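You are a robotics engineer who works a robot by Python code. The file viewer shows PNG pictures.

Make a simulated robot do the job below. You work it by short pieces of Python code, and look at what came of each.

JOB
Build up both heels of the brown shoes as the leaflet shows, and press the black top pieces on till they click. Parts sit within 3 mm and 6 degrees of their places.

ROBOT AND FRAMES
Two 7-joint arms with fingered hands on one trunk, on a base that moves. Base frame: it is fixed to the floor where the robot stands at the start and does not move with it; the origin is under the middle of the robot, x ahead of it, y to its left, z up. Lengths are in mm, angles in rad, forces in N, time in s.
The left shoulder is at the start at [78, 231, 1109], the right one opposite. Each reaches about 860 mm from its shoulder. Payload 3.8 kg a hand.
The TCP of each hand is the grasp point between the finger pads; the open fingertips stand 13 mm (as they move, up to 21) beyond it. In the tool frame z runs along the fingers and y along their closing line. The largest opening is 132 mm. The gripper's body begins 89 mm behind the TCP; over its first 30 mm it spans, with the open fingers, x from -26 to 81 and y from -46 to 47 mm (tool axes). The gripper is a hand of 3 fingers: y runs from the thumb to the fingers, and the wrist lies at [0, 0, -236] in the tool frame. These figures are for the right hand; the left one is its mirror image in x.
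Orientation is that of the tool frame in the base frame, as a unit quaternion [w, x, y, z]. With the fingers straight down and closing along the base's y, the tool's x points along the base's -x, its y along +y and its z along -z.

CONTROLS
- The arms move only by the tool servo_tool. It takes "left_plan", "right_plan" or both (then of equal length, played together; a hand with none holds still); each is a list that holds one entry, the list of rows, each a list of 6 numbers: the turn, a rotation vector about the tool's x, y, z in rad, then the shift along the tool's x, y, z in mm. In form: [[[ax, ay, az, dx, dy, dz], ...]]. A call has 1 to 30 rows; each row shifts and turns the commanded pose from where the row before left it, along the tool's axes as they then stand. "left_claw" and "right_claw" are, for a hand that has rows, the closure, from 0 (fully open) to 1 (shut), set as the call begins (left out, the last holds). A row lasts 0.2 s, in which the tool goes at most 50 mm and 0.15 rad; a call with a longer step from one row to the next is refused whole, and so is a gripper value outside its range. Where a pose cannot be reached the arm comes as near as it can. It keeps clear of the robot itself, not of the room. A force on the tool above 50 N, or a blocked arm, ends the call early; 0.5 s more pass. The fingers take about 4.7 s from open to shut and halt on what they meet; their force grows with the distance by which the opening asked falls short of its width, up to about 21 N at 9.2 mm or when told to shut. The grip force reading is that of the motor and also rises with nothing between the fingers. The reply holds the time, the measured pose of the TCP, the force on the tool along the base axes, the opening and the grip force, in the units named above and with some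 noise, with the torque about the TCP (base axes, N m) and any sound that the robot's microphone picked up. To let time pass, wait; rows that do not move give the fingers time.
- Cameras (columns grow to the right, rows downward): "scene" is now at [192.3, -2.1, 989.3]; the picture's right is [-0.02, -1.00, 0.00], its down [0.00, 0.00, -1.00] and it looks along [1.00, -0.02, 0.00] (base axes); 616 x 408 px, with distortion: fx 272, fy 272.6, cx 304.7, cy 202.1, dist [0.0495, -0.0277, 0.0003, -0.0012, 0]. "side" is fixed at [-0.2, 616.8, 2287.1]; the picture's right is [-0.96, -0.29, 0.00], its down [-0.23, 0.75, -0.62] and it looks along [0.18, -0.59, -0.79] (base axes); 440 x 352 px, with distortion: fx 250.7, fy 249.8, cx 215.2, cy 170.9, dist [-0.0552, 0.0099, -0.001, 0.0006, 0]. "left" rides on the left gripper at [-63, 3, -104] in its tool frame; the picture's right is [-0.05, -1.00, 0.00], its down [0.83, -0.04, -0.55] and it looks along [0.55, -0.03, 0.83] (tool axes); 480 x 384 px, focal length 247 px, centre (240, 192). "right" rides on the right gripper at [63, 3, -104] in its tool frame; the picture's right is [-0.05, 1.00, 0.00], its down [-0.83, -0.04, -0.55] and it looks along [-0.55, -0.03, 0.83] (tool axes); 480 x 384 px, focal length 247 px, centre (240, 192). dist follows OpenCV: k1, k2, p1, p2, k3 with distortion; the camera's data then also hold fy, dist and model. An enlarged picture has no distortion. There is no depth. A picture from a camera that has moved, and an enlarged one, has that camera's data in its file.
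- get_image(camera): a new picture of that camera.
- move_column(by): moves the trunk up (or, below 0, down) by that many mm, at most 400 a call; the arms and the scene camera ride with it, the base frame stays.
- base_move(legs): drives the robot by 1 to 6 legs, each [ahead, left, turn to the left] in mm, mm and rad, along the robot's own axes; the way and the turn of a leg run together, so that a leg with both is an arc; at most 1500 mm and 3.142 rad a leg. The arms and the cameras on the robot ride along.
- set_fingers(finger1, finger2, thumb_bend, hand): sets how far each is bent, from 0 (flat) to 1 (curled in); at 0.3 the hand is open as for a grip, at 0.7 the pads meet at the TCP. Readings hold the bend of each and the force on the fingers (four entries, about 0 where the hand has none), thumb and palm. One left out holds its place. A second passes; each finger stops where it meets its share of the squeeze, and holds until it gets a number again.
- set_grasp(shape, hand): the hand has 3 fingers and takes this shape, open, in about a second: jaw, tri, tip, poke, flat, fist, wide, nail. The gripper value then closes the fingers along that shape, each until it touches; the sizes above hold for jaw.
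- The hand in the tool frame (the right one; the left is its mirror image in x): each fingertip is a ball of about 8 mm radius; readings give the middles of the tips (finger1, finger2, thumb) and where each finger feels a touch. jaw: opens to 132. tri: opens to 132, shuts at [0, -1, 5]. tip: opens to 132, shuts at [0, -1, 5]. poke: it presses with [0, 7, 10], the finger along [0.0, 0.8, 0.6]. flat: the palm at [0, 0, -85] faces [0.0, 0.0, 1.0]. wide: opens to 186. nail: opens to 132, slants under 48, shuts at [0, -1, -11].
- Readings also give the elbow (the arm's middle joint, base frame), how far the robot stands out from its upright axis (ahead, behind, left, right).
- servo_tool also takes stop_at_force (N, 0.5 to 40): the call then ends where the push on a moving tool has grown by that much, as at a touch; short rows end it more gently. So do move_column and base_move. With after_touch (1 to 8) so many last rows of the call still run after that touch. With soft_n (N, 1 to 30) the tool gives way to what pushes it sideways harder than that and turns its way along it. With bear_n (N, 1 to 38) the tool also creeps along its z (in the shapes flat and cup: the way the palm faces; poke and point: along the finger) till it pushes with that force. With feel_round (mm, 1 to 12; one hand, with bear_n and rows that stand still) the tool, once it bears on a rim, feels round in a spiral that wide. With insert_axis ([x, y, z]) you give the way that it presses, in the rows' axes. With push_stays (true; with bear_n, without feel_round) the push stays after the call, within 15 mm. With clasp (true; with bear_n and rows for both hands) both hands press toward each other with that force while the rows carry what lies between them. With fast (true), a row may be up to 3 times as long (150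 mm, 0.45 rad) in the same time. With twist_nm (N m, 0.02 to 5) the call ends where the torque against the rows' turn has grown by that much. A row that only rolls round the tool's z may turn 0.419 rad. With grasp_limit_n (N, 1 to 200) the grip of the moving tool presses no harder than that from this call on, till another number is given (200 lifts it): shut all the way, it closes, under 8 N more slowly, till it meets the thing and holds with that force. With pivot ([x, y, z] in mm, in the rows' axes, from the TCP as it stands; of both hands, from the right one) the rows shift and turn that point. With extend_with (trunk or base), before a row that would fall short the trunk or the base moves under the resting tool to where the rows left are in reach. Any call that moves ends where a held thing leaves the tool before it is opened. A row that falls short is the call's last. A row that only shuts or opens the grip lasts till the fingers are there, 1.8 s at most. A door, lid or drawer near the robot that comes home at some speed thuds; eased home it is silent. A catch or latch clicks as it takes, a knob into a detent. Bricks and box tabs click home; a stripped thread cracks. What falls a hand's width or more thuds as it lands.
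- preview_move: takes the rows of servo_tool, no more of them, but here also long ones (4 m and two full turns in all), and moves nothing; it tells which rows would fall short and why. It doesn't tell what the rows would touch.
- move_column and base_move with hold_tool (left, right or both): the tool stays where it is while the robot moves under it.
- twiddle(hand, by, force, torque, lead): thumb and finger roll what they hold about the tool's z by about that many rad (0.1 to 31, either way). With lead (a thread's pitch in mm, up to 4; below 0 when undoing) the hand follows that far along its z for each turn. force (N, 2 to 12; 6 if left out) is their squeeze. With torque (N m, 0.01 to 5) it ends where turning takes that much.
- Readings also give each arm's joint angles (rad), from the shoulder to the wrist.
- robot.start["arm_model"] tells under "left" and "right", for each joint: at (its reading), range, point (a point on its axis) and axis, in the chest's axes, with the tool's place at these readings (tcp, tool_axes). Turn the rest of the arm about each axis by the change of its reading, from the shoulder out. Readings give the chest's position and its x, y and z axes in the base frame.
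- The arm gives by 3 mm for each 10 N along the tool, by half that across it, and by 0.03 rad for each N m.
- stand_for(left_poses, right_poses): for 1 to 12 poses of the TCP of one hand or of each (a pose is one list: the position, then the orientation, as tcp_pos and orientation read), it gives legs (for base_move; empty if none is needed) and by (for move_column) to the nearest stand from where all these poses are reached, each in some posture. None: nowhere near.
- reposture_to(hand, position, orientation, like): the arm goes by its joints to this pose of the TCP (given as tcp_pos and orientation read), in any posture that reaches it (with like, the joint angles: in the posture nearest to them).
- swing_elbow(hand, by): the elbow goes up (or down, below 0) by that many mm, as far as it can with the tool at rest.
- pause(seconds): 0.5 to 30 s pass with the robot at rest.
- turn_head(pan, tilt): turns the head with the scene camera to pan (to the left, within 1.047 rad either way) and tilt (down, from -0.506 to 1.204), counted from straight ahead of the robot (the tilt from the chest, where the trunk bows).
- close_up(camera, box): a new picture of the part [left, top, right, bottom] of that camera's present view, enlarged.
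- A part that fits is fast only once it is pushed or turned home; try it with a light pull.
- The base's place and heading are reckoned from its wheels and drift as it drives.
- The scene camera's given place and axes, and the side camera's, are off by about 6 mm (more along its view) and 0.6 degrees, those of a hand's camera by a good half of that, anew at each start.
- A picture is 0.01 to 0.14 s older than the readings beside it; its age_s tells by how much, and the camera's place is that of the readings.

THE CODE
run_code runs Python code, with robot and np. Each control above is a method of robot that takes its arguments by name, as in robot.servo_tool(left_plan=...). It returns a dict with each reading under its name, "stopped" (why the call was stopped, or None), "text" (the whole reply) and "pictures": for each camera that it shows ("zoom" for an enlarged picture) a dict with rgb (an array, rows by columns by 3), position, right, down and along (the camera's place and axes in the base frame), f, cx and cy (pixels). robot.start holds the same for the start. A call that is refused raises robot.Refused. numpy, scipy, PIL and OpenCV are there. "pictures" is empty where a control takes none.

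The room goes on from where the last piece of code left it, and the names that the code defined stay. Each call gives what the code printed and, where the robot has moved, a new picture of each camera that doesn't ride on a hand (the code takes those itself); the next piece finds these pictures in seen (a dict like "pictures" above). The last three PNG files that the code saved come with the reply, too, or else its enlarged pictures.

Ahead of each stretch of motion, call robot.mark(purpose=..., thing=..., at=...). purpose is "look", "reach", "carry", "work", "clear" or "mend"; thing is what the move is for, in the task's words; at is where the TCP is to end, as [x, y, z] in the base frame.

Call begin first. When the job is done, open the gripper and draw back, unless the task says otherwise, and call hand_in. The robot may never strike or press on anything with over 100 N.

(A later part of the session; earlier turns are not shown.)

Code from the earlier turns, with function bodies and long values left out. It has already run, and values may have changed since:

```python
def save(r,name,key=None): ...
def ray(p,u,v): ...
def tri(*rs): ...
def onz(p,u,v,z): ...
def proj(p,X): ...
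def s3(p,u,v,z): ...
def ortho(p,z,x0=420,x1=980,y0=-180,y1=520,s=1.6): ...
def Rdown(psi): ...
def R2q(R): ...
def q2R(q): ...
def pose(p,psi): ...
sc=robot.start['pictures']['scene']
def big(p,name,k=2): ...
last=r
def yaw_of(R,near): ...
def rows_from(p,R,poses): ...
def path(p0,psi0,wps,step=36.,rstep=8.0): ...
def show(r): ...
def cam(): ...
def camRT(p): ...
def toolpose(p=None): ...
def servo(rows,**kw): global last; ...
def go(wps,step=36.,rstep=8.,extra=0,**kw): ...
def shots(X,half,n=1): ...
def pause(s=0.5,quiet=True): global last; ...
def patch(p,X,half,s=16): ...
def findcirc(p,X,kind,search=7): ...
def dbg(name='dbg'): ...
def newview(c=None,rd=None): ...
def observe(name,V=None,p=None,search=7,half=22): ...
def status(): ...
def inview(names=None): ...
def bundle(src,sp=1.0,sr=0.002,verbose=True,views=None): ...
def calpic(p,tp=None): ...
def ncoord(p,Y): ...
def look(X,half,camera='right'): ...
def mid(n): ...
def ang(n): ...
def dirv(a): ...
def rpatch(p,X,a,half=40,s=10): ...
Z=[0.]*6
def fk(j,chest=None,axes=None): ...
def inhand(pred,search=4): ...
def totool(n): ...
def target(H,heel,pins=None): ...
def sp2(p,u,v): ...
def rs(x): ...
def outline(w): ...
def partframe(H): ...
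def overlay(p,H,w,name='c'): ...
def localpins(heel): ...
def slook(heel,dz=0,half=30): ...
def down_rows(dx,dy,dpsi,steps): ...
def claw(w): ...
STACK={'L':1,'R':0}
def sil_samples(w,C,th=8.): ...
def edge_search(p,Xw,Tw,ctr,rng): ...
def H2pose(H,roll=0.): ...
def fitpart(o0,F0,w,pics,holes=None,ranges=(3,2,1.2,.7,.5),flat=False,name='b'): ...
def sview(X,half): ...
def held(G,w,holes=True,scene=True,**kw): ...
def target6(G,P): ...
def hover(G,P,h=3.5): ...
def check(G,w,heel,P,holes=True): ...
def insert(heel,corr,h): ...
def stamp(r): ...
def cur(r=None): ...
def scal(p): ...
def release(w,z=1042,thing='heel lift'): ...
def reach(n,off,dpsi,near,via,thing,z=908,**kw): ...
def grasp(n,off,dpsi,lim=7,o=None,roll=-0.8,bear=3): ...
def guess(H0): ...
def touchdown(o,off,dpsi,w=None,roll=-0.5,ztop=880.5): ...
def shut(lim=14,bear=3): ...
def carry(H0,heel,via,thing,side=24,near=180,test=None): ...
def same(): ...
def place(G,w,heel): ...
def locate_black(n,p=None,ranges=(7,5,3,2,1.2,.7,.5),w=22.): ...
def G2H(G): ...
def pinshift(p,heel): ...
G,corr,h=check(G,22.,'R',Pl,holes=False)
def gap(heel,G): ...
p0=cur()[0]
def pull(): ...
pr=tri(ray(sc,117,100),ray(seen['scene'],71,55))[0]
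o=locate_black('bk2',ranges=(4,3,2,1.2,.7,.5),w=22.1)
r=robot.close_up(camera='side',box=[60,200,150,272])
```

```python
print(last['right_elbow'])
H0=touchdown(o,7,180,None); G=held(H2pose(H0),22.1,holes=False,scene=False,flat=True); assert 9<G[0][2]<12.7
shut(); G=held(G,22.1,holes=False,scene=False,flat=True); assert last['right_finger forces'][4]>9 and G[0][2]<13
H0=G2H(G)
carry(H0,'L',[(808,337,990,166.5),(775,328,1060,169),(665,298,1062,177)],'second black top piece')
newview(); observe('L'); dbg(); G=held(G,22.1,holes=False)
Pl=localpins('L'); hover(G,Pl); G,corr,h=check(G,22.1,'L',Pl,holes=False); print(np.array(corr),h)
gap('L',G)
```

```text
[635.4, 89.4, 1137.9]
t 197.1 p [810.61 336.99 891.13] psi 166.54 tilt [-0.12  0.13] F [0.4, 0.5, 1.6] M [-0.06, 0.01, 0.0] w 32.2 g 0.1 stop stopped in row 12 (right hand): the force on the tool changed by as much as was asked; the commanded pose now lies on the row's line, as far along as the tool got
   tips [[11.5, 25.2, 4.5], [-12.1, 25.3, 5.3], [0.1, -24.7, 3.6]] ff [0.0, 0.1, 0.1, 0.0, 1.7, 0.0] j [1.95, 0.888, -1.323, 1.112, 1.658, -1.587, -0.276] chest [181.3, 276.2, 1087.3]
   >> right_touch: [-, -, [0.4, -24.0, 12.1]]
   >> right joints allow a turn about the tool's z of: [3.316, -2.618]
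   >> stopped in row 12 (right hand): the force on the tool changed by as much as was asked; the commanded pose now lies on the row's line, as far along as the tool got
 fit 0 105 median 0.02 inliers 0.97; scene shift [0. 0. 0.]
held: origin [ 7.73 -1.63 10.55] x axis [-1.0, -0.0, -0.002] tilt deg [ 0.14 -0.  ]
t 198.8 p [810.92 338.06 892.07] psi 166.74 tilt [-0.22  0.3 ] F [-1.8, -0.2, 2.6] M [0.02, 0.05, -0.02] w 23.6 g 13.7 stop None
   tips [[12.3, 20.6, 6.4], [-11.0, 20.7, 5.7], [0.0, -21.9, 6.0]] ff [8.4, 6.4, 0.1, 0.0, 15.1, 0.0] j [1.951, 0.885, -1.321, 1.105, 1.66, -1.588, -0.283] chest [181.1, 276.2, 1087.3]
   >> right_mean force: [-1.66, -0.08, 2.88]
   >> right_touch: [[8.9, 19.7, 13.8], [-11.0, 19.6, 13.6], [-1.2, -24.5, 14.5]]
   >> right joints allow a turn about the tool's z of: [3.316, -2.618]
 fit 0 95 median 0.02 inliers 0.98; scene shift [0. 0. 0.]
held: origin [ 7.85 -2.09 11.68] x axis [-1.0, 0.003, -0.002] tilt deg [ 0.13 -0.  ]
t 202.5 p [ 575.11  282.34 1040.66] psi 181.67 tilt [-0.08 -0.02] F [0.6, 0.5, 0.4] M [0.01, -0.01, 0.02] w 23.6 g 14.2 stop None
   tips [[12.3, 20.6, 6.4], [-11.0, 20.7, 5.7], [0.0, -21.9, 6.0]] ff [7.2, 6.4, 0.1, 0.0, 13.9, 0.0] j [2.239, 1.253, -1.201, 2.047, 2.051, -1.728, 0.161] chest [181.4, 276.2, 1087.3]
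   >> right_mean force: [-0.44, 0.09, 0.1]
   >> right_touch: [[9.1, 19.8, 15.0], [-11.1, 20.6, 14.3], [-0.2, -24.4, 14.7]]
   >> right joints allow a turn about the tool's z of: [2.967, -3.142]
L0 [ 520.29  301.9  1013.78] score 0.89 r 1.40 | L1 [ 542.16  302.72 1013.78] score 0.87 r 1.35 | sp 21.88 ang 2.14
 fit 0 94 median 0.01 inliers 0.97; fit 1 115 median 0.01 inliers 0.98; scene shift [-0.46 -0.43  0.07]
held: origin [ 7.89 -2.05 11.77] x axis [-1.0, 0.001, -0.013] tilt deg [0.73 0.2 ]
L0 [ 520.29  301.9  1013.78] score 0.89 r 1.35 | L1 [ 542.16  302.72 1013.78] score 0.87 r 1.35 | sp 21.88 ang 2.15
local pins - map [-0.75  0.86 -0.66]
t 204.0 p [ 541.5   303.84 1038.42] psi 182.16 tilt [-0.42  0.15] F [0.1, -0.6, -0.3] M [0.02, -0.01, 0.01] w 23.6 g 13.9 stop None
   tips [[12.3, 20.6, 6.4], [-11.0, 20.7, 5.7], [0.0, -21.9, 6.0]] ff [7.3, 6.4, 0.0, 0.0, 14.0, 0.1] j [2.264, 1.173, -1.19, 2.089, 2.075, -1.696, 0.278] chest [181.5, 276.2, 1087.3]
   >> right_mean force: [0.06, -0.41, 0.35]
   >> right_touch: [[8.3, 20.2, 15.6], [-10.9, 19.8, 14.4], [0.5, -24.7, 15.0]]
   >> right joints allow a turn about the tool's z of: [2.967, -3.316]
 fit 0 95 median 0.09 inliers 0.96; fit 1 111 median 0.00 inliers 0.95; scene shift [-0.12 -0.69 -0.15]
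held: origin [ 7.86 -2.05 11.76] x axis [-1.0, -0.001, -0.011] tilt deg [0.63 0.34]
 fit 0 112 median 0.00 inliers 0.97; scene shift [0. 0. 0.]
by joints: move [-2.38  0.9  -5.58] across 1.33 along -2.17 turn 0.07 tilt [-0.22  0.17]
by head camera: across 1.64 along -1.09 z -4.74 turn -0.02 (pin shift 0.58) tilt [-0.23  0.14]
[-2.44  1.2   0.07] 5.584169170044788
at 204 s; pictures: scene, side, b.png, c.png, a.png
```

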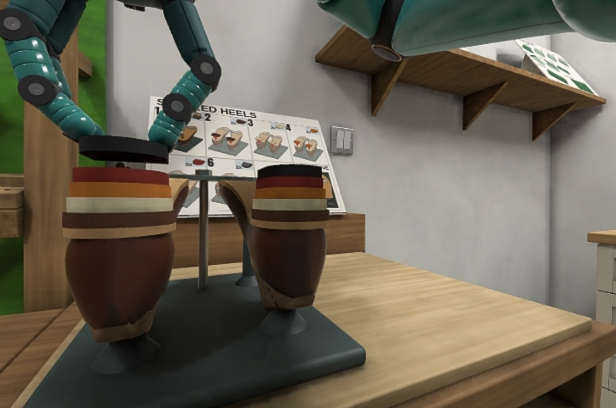

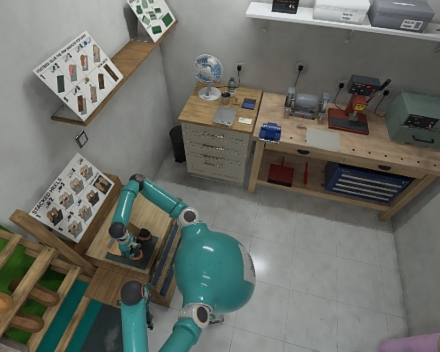

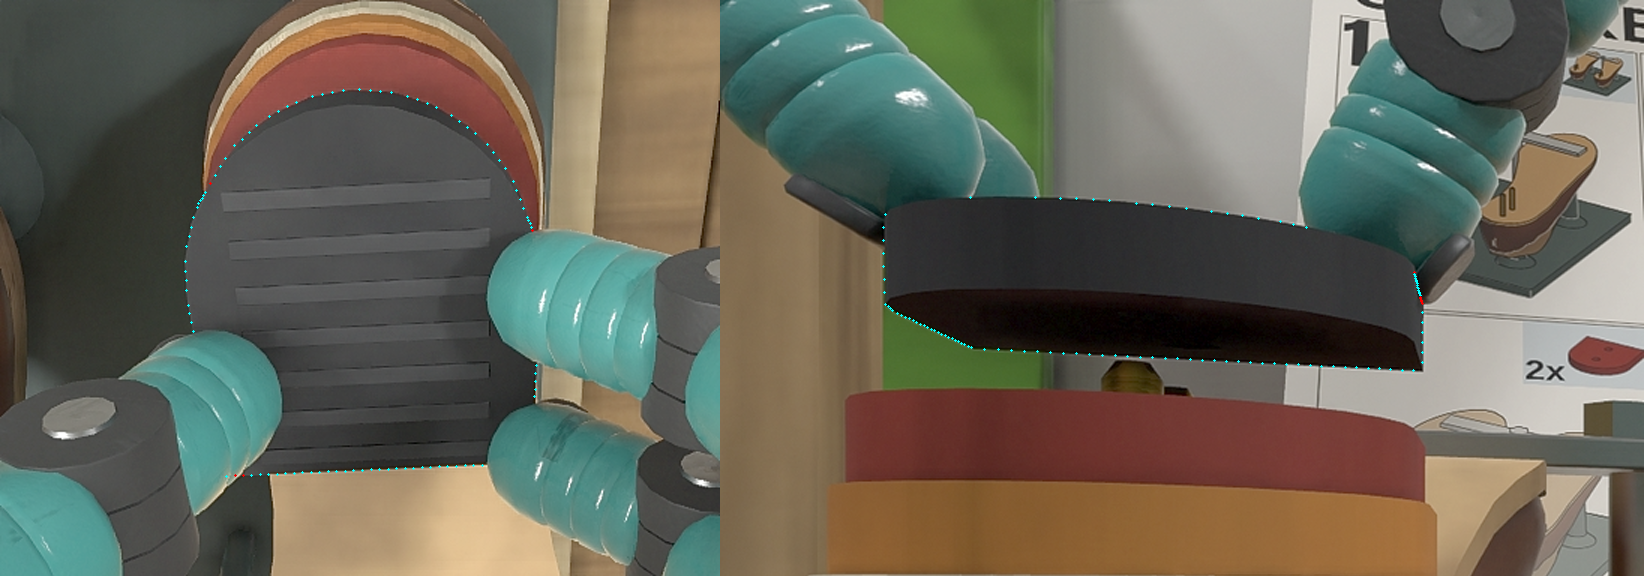

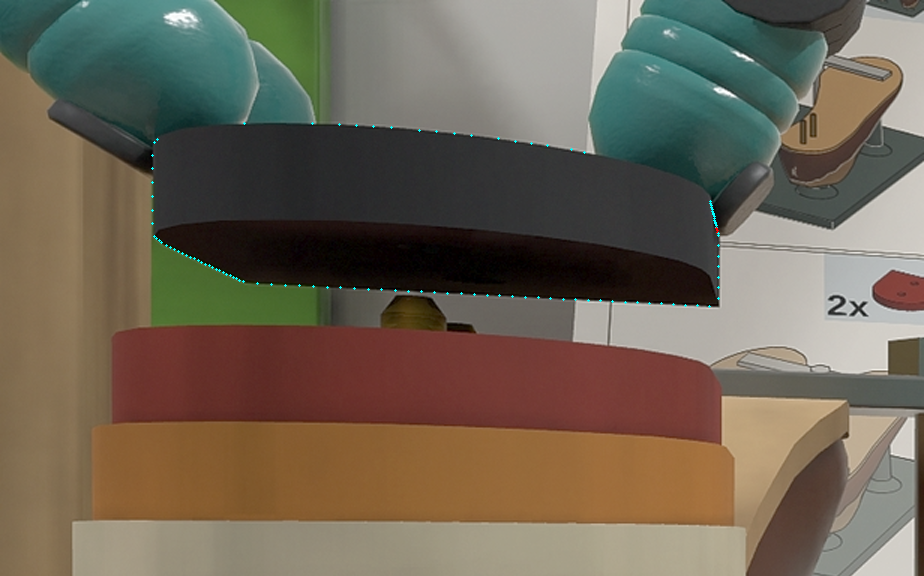

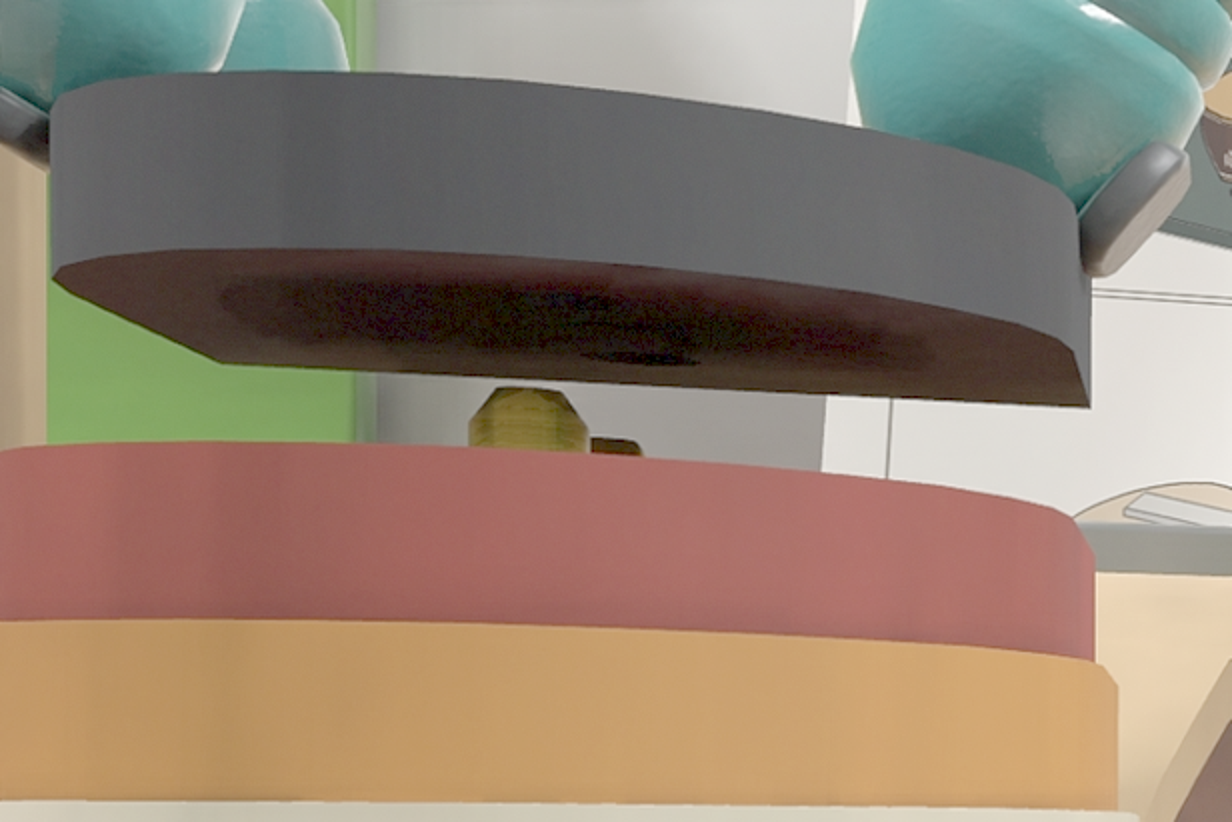

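```python
servo(down_rows(-2.2,1.2,0,[1.5,1.5])+[Z]*2)
G,corr,h=check(G,22.1,'L',Pl,holes=False); print(np.array(corr),h)
assert np.hypot(*corr[:2])<1.5
z0=cur()[0][2]; D=h+4.5+.6; n=int(np.ceil((D-.7)/1.5))
servo(down_rows(corr[0]*.8,corr[1],corr[2],[.7]+[(D-.7)/n]*n)+[Z],stop_at_force=6); print('went down',z0-cur()[0][2],'of',D)
big(((sview(mid('L'),28)['rgb']/255.)**.45*255).astype(np.uint8),'a')
```

```text
t 204.9 p [ 538.94  304.67 1034.63] psi 182.27 tilt [-0.37  0.05] F [0.8, 0.1, 0.3] M [0.01, -0.03, -0.02] w 23.6 g 14.3 stop None
   tips [[12.3, 20.6, 6.4], [-11.0, 20.7, 5.7], [0.0, -21.9, 6.0]] ff [7.2, 6.4, 0.0, 0.0, 14.0, 0.1] j [2.26, 1.168, -1.192, 2.1, 2.07, -1.689, 0.288] chest [181.5, 276.3, 1087.3]
   >> right_mean force: [-0.11, 0.32, -0.39]
   >> right_touch: [[9.9, 20.7, 15.3], [-11.2, 19.9, 14.7], [0.0, -24.2, 15.2]]
   >> right joints allow a turn about the tool's z of: [2.967, -3.316]
 fit 0 96 median 0.08 inliers 0.89; fit 1 110 median 0.00 inliers 0.85; scene shift [-0.14 -0.15  0.  ]
held: origin [ 7.88 -2.05 11.7 ] x axis [-1.0, -0.001, -0.009] tilt deg [0.53 0.2 ]
 fit 0 109 median 0.01 inliers 0.85; scene shift [0. 0. 0.]
by joints: move [ 0.19  0.1  -1.86] across 0.06 along 0.21 turn -0.07 tilt [-0.16  0.13]
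by head camera: across -0.22 along 0.71 z -1.25 turn 0.22 (pin shift 0.58) tilt [-0.15  0.18]
[ 0.25 -0.18 -0.07] 1.8599175659508091
t 207.0 p [ 539.59  304.67 1029.84] psi 182.24 tilt [-0.31  0.13] F [0.5, -0.4, -0.4] M [0.02, 0.0, 0.02] w 23.6 g 13.8 stop stopped in row 7 (right hand): the force on the tool changed by as much as was asked; the commanded pose now lies on the row's line, as far along as the tool got
   tips [[12.3, 20.6, 6.4], [-11.0, 20.7, 5.7], [0.0, -21.9, 6.0]] ff [7.6, 6.4, 0.1, 0.1, 14.4, 0.1] j [2.25, 1.169, -1.194, 2.108, 2.059, -1.681, 0.29] chest [181.5, 276.2, 1087.3]
   >> right_touch: [[9.2, 20.1, 14.2], [-11.0, 20.0, 13.9], [0.3, -24.3, 14.9]]
   >> right joints allow a turn about the tool's z of: [2.967, -3.316]
   >> heard: snap
   >> stopped in row 7 (right hand): the force on the tool changed by as much as was asked; the commanded pose now lies on the row's line, as far along as the tool got
went down 4.79151841662906 of 6.959917565950809
at 207 s; pictures: scene, side, b.png, c.png, a.png
```

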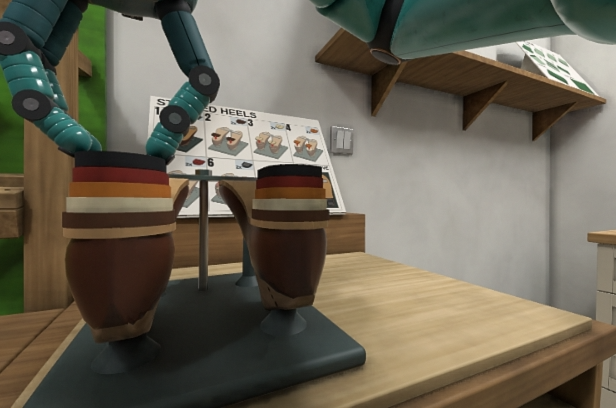

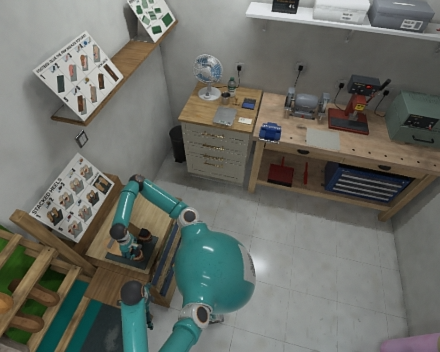

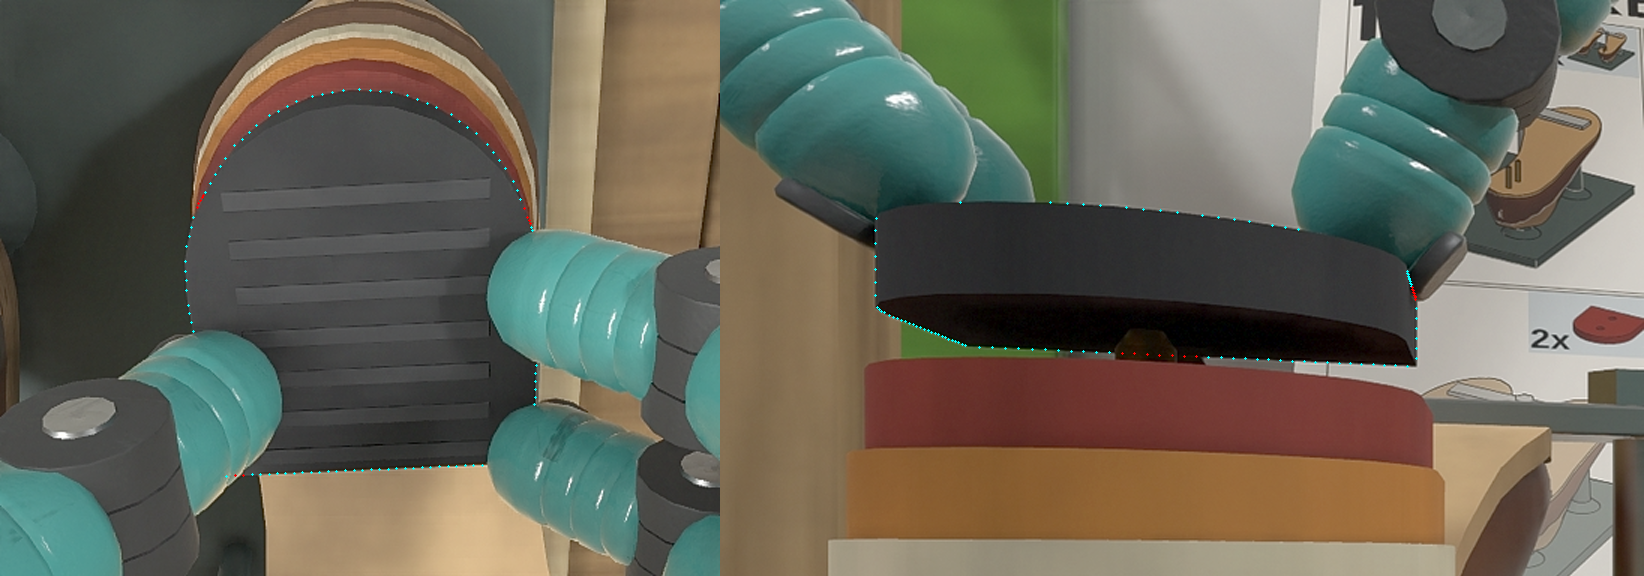

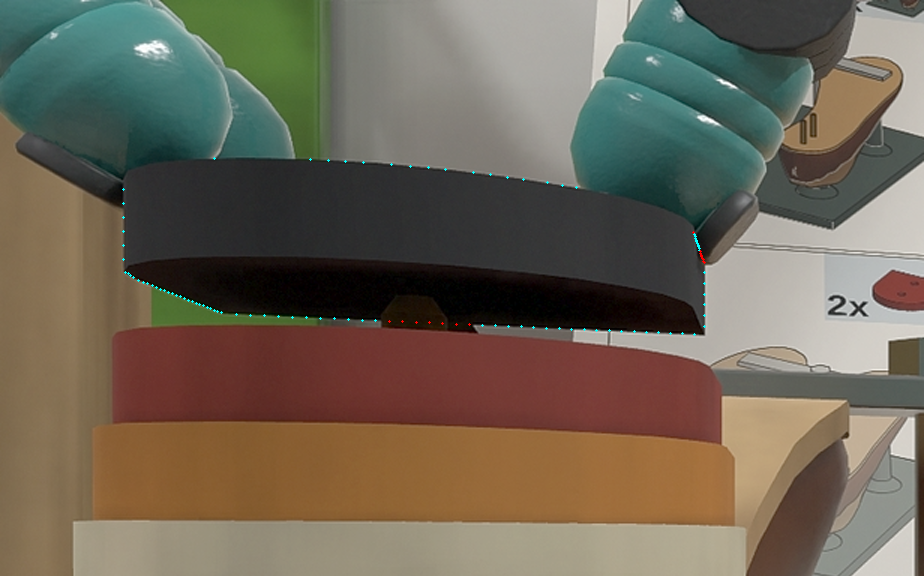

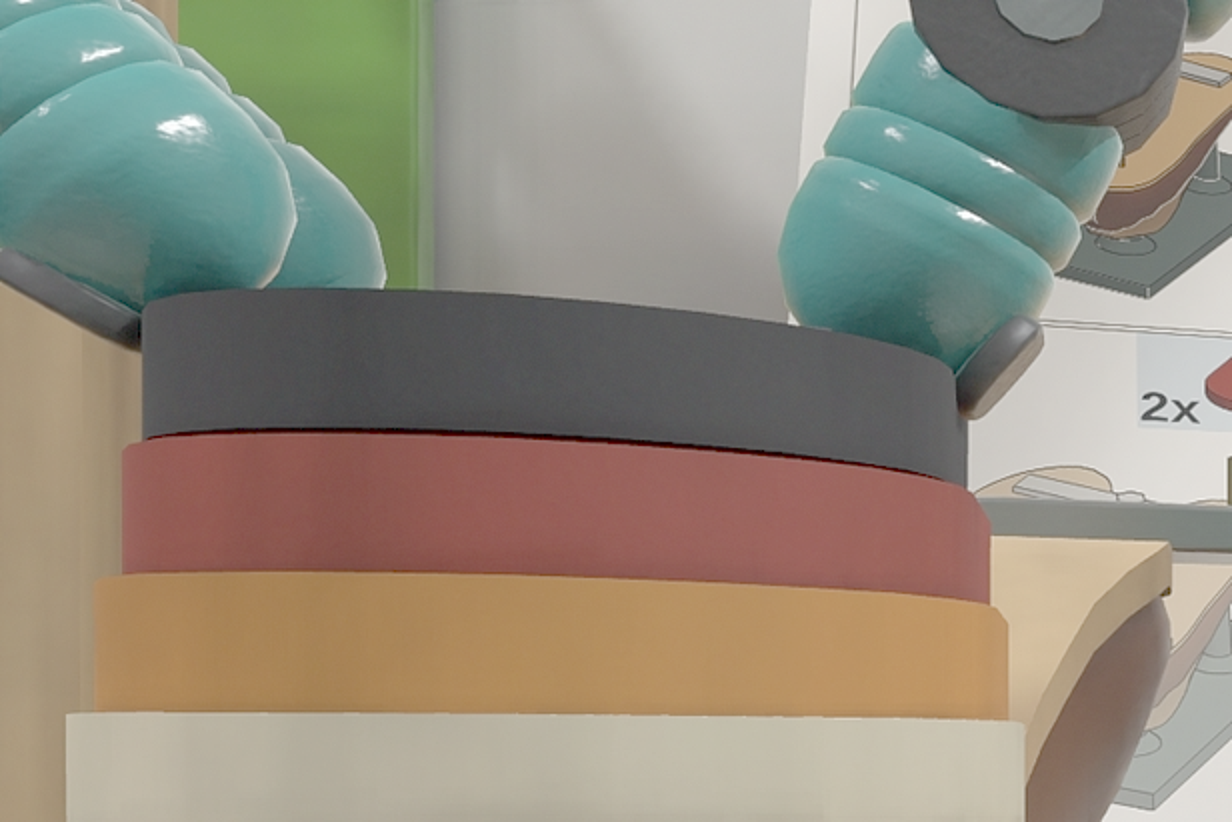

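```python
p0=cur()[0]; robot.mark(purpose='work',thing='second black top piece',at=[float(p0[0]),float(p0[1]),float(p0[2]-1)])
servo([Z]*5,bear_n=16); f=last['right_force'][2]; z0=cur()[0][2]
for i in range(3):
    d=max(.6,(f+2.8)*.41); n=3 if d>3 else 1
    servo([[0,0,0,0,0,-d/n]]*n+[Z]*3); f=last['right_mean force'][2]
    if f<-1.8 or cur()[0][2]-z0>2: break
print('pull',f,'rose',cur()[0][2]-z0)
big(((sview(mid('L'),28)['rgb']/255.)**.45*255).astype(np.uint8),'a')
```

```text
t 208.2 p [ 539.42  304.89 1029.22] psi 182.22 tilt [-0.17  0.28] F [1.7, -0.9, 17.1] M [-0.1, 0.02, -0.01] w 24.3 g 13.6 stop None
   tips [[12.0, 21.0, 4.6], [-11.0, 20.7, 5.7], [0.3, -22.3, 3.9]] ff [9.6, 7.3, 0.1, 0.1, 18.5, 0.0] j [2.246, 1.169, -1.192, 2.11, 2.054, -1.679, 0.291] chest [180.8, 276.0, 1087.4]
   >> right_mean force: [0.89, -0.8, 13.78]
   >> right_touch: [[8.4, 20.0, 13.6], [-11.1, 20.2, 13.9], [0.3, -24.2, 14.0]]
   >> right joints allow a turn about the tool's z of: [2.793, -3.316]
t 209.5 p [ 539.38  304.62 1029.04] psi 182.22 tilt [-0.51  0.1 ] F [-2.4, 0.8, -2.9] M [0.04, 0.03, -0.01] w 24.4 g 14.5 stop None
   tips [[12.1, 21.2, 5.5], [-11.0, 20.7, 5.7], [0.3, -22.3, 3.9]] ff [7.4, 6.9, 0.0, 0.0, 13.8, 0.0] j [2.244, 1.169, -1.19, 2.108, 2.059, -1.682, 0.29] chest [181.3, 276.4, 1087.3]
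   >> right_mean force: [-2.07, 1.17, -3.03]
   >> right_touch: [[9.1, 19.9, 14.1], [-10.6, 19.9, 13.8], [-1.3, -23.8, 13.3]]
   >> right joints allow a turn about the tool's z of: [2.967, -3.316]
pull -3.03 rose -0.17119641388876516
at 210 s; pictures: scene, side, a.png
```

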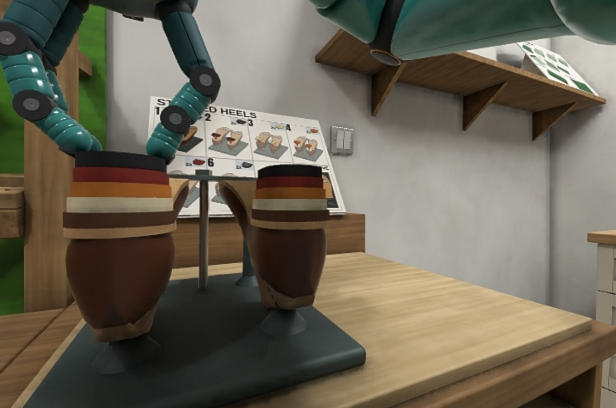

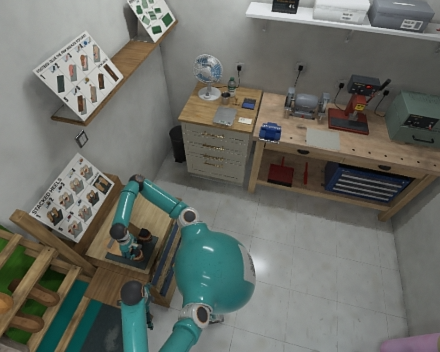

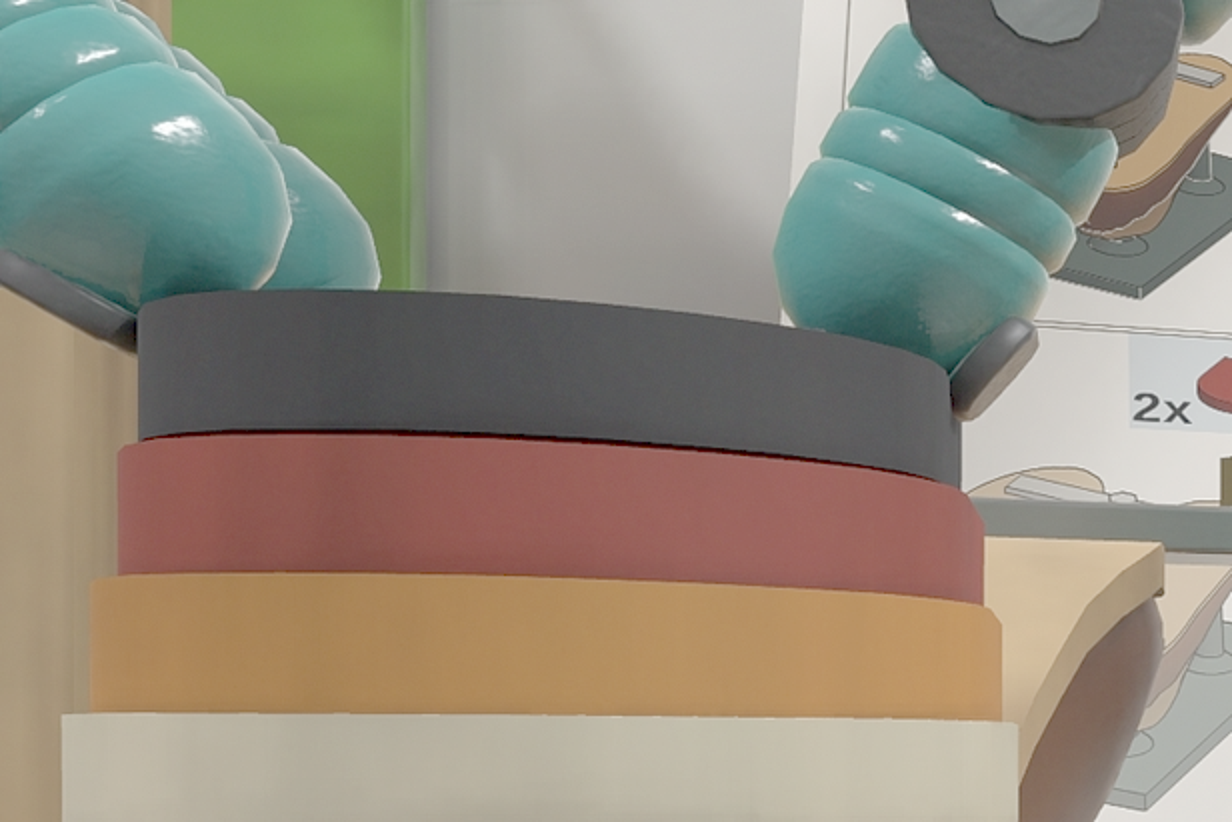

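```python
p,R=cur(); robot.mark(purpose='clear',thing='second black top piece',at=[535,255,1140])
rows=[Z]*2+rows_from(p,R,path(p,182.2,[(p[0],p[1],1060,182.2),(535,255,1140,182.2)],25))+[Z]*2
tx=robot.preview_move(right_plan=[rows])['text']; print(tx); assert tx.startswith('every')
servo(rows,right_claw=0.0)
big(look((540,246,1005),75),'a')
big(robot.close_up(camera='scene',box=[45,120,345,300])['pictures']['zoom'],'b')
big(robot.close_up(camera='side',box=[20,140,200,300])['pictures']['zoom'],'c')
```

```text
every row is in reach
right fingertips at the last pose, as now bent (base frame): [[522.0, 276.0, 1137.0], [546.0, 277.0, 1138.0], [535.0, 233.0, 1139.0]]
t 212.6 p [ 533.32  255.95 1141.39] psi 182.19 tilt [ 0.09 -0.12] F [-0.1, 0.3, 0.5] M [0.02, 0.01, -0.02] w 131.8 g 0.0 stop None
   tips [[12.0, 73.3, 4.9], [-12.3, 74.0, 4.9], [0.4, -75.0, 4.3]] ff [0.1, 0.0, 0.0, 0.0, 0.0, 0.0] j [2.463, 1.279, -1.133, 1.972, 2.286, -1.901, 0.211] chest [181.6, 276.4, 1087.3]
   >> right_mean force: [0.18, -0.28, -0.2]
   >> right joints allow a turn about the tool's z of: [2.967, -3.316]
at 213 s; pictures: scene, side, a.png, b.png, c.png
```

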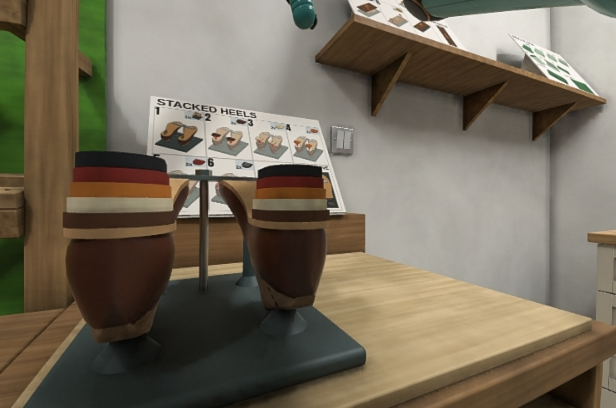

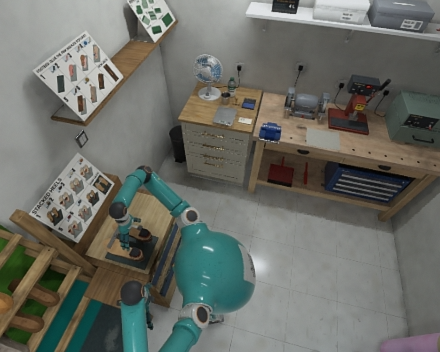

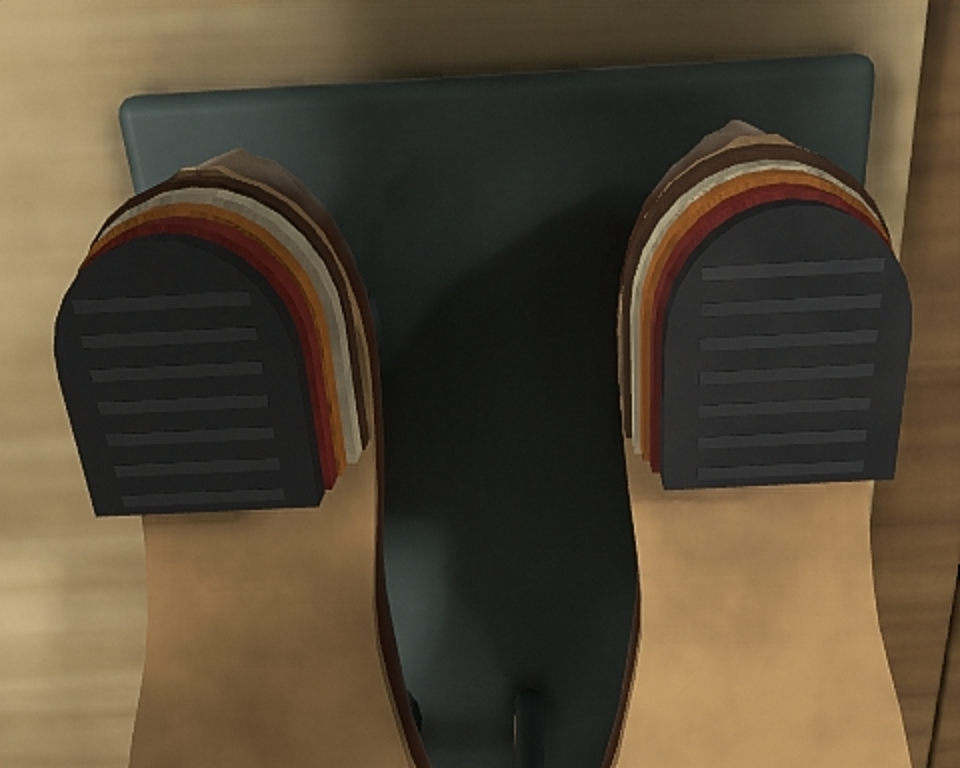

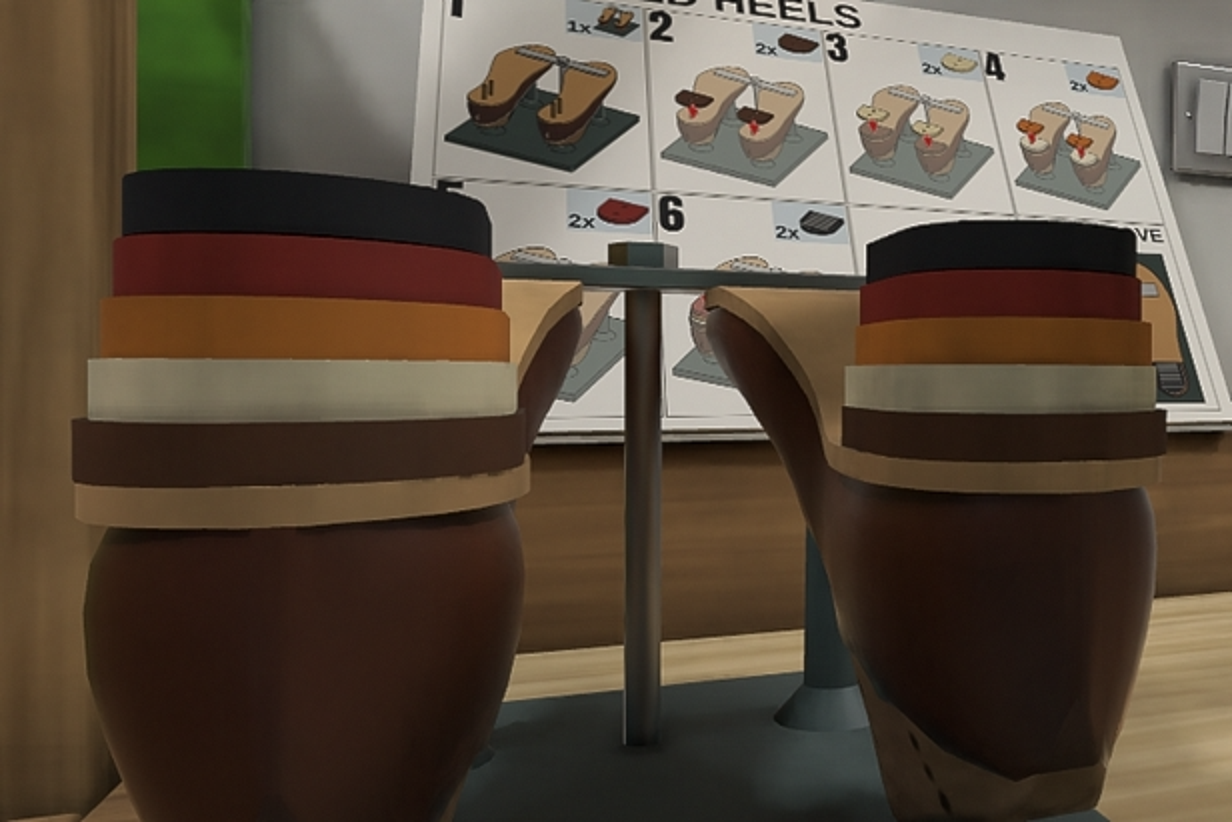

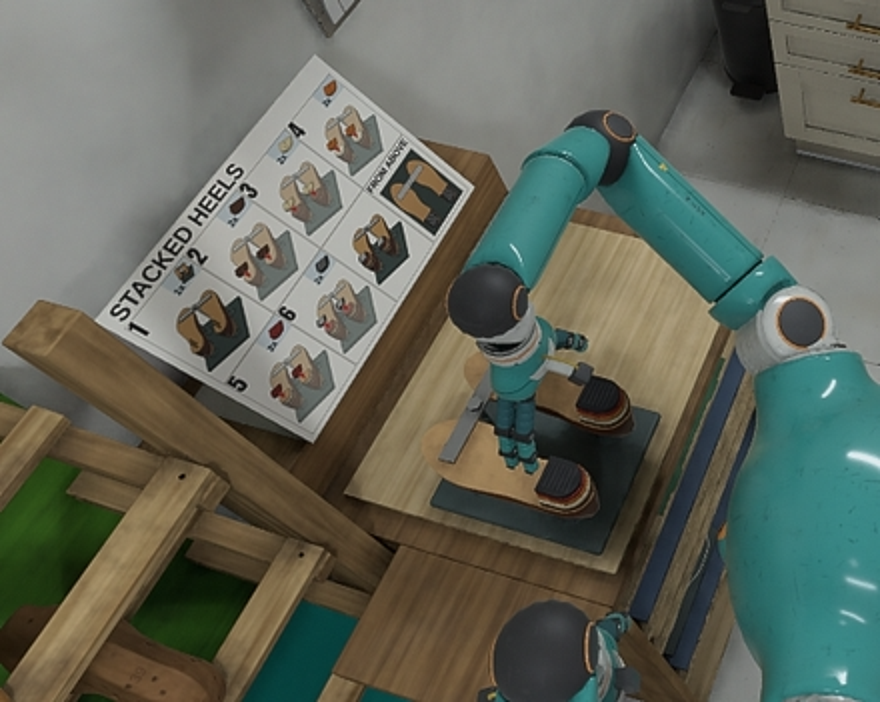

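Request:
hand_in()

```text
Handed in.
```

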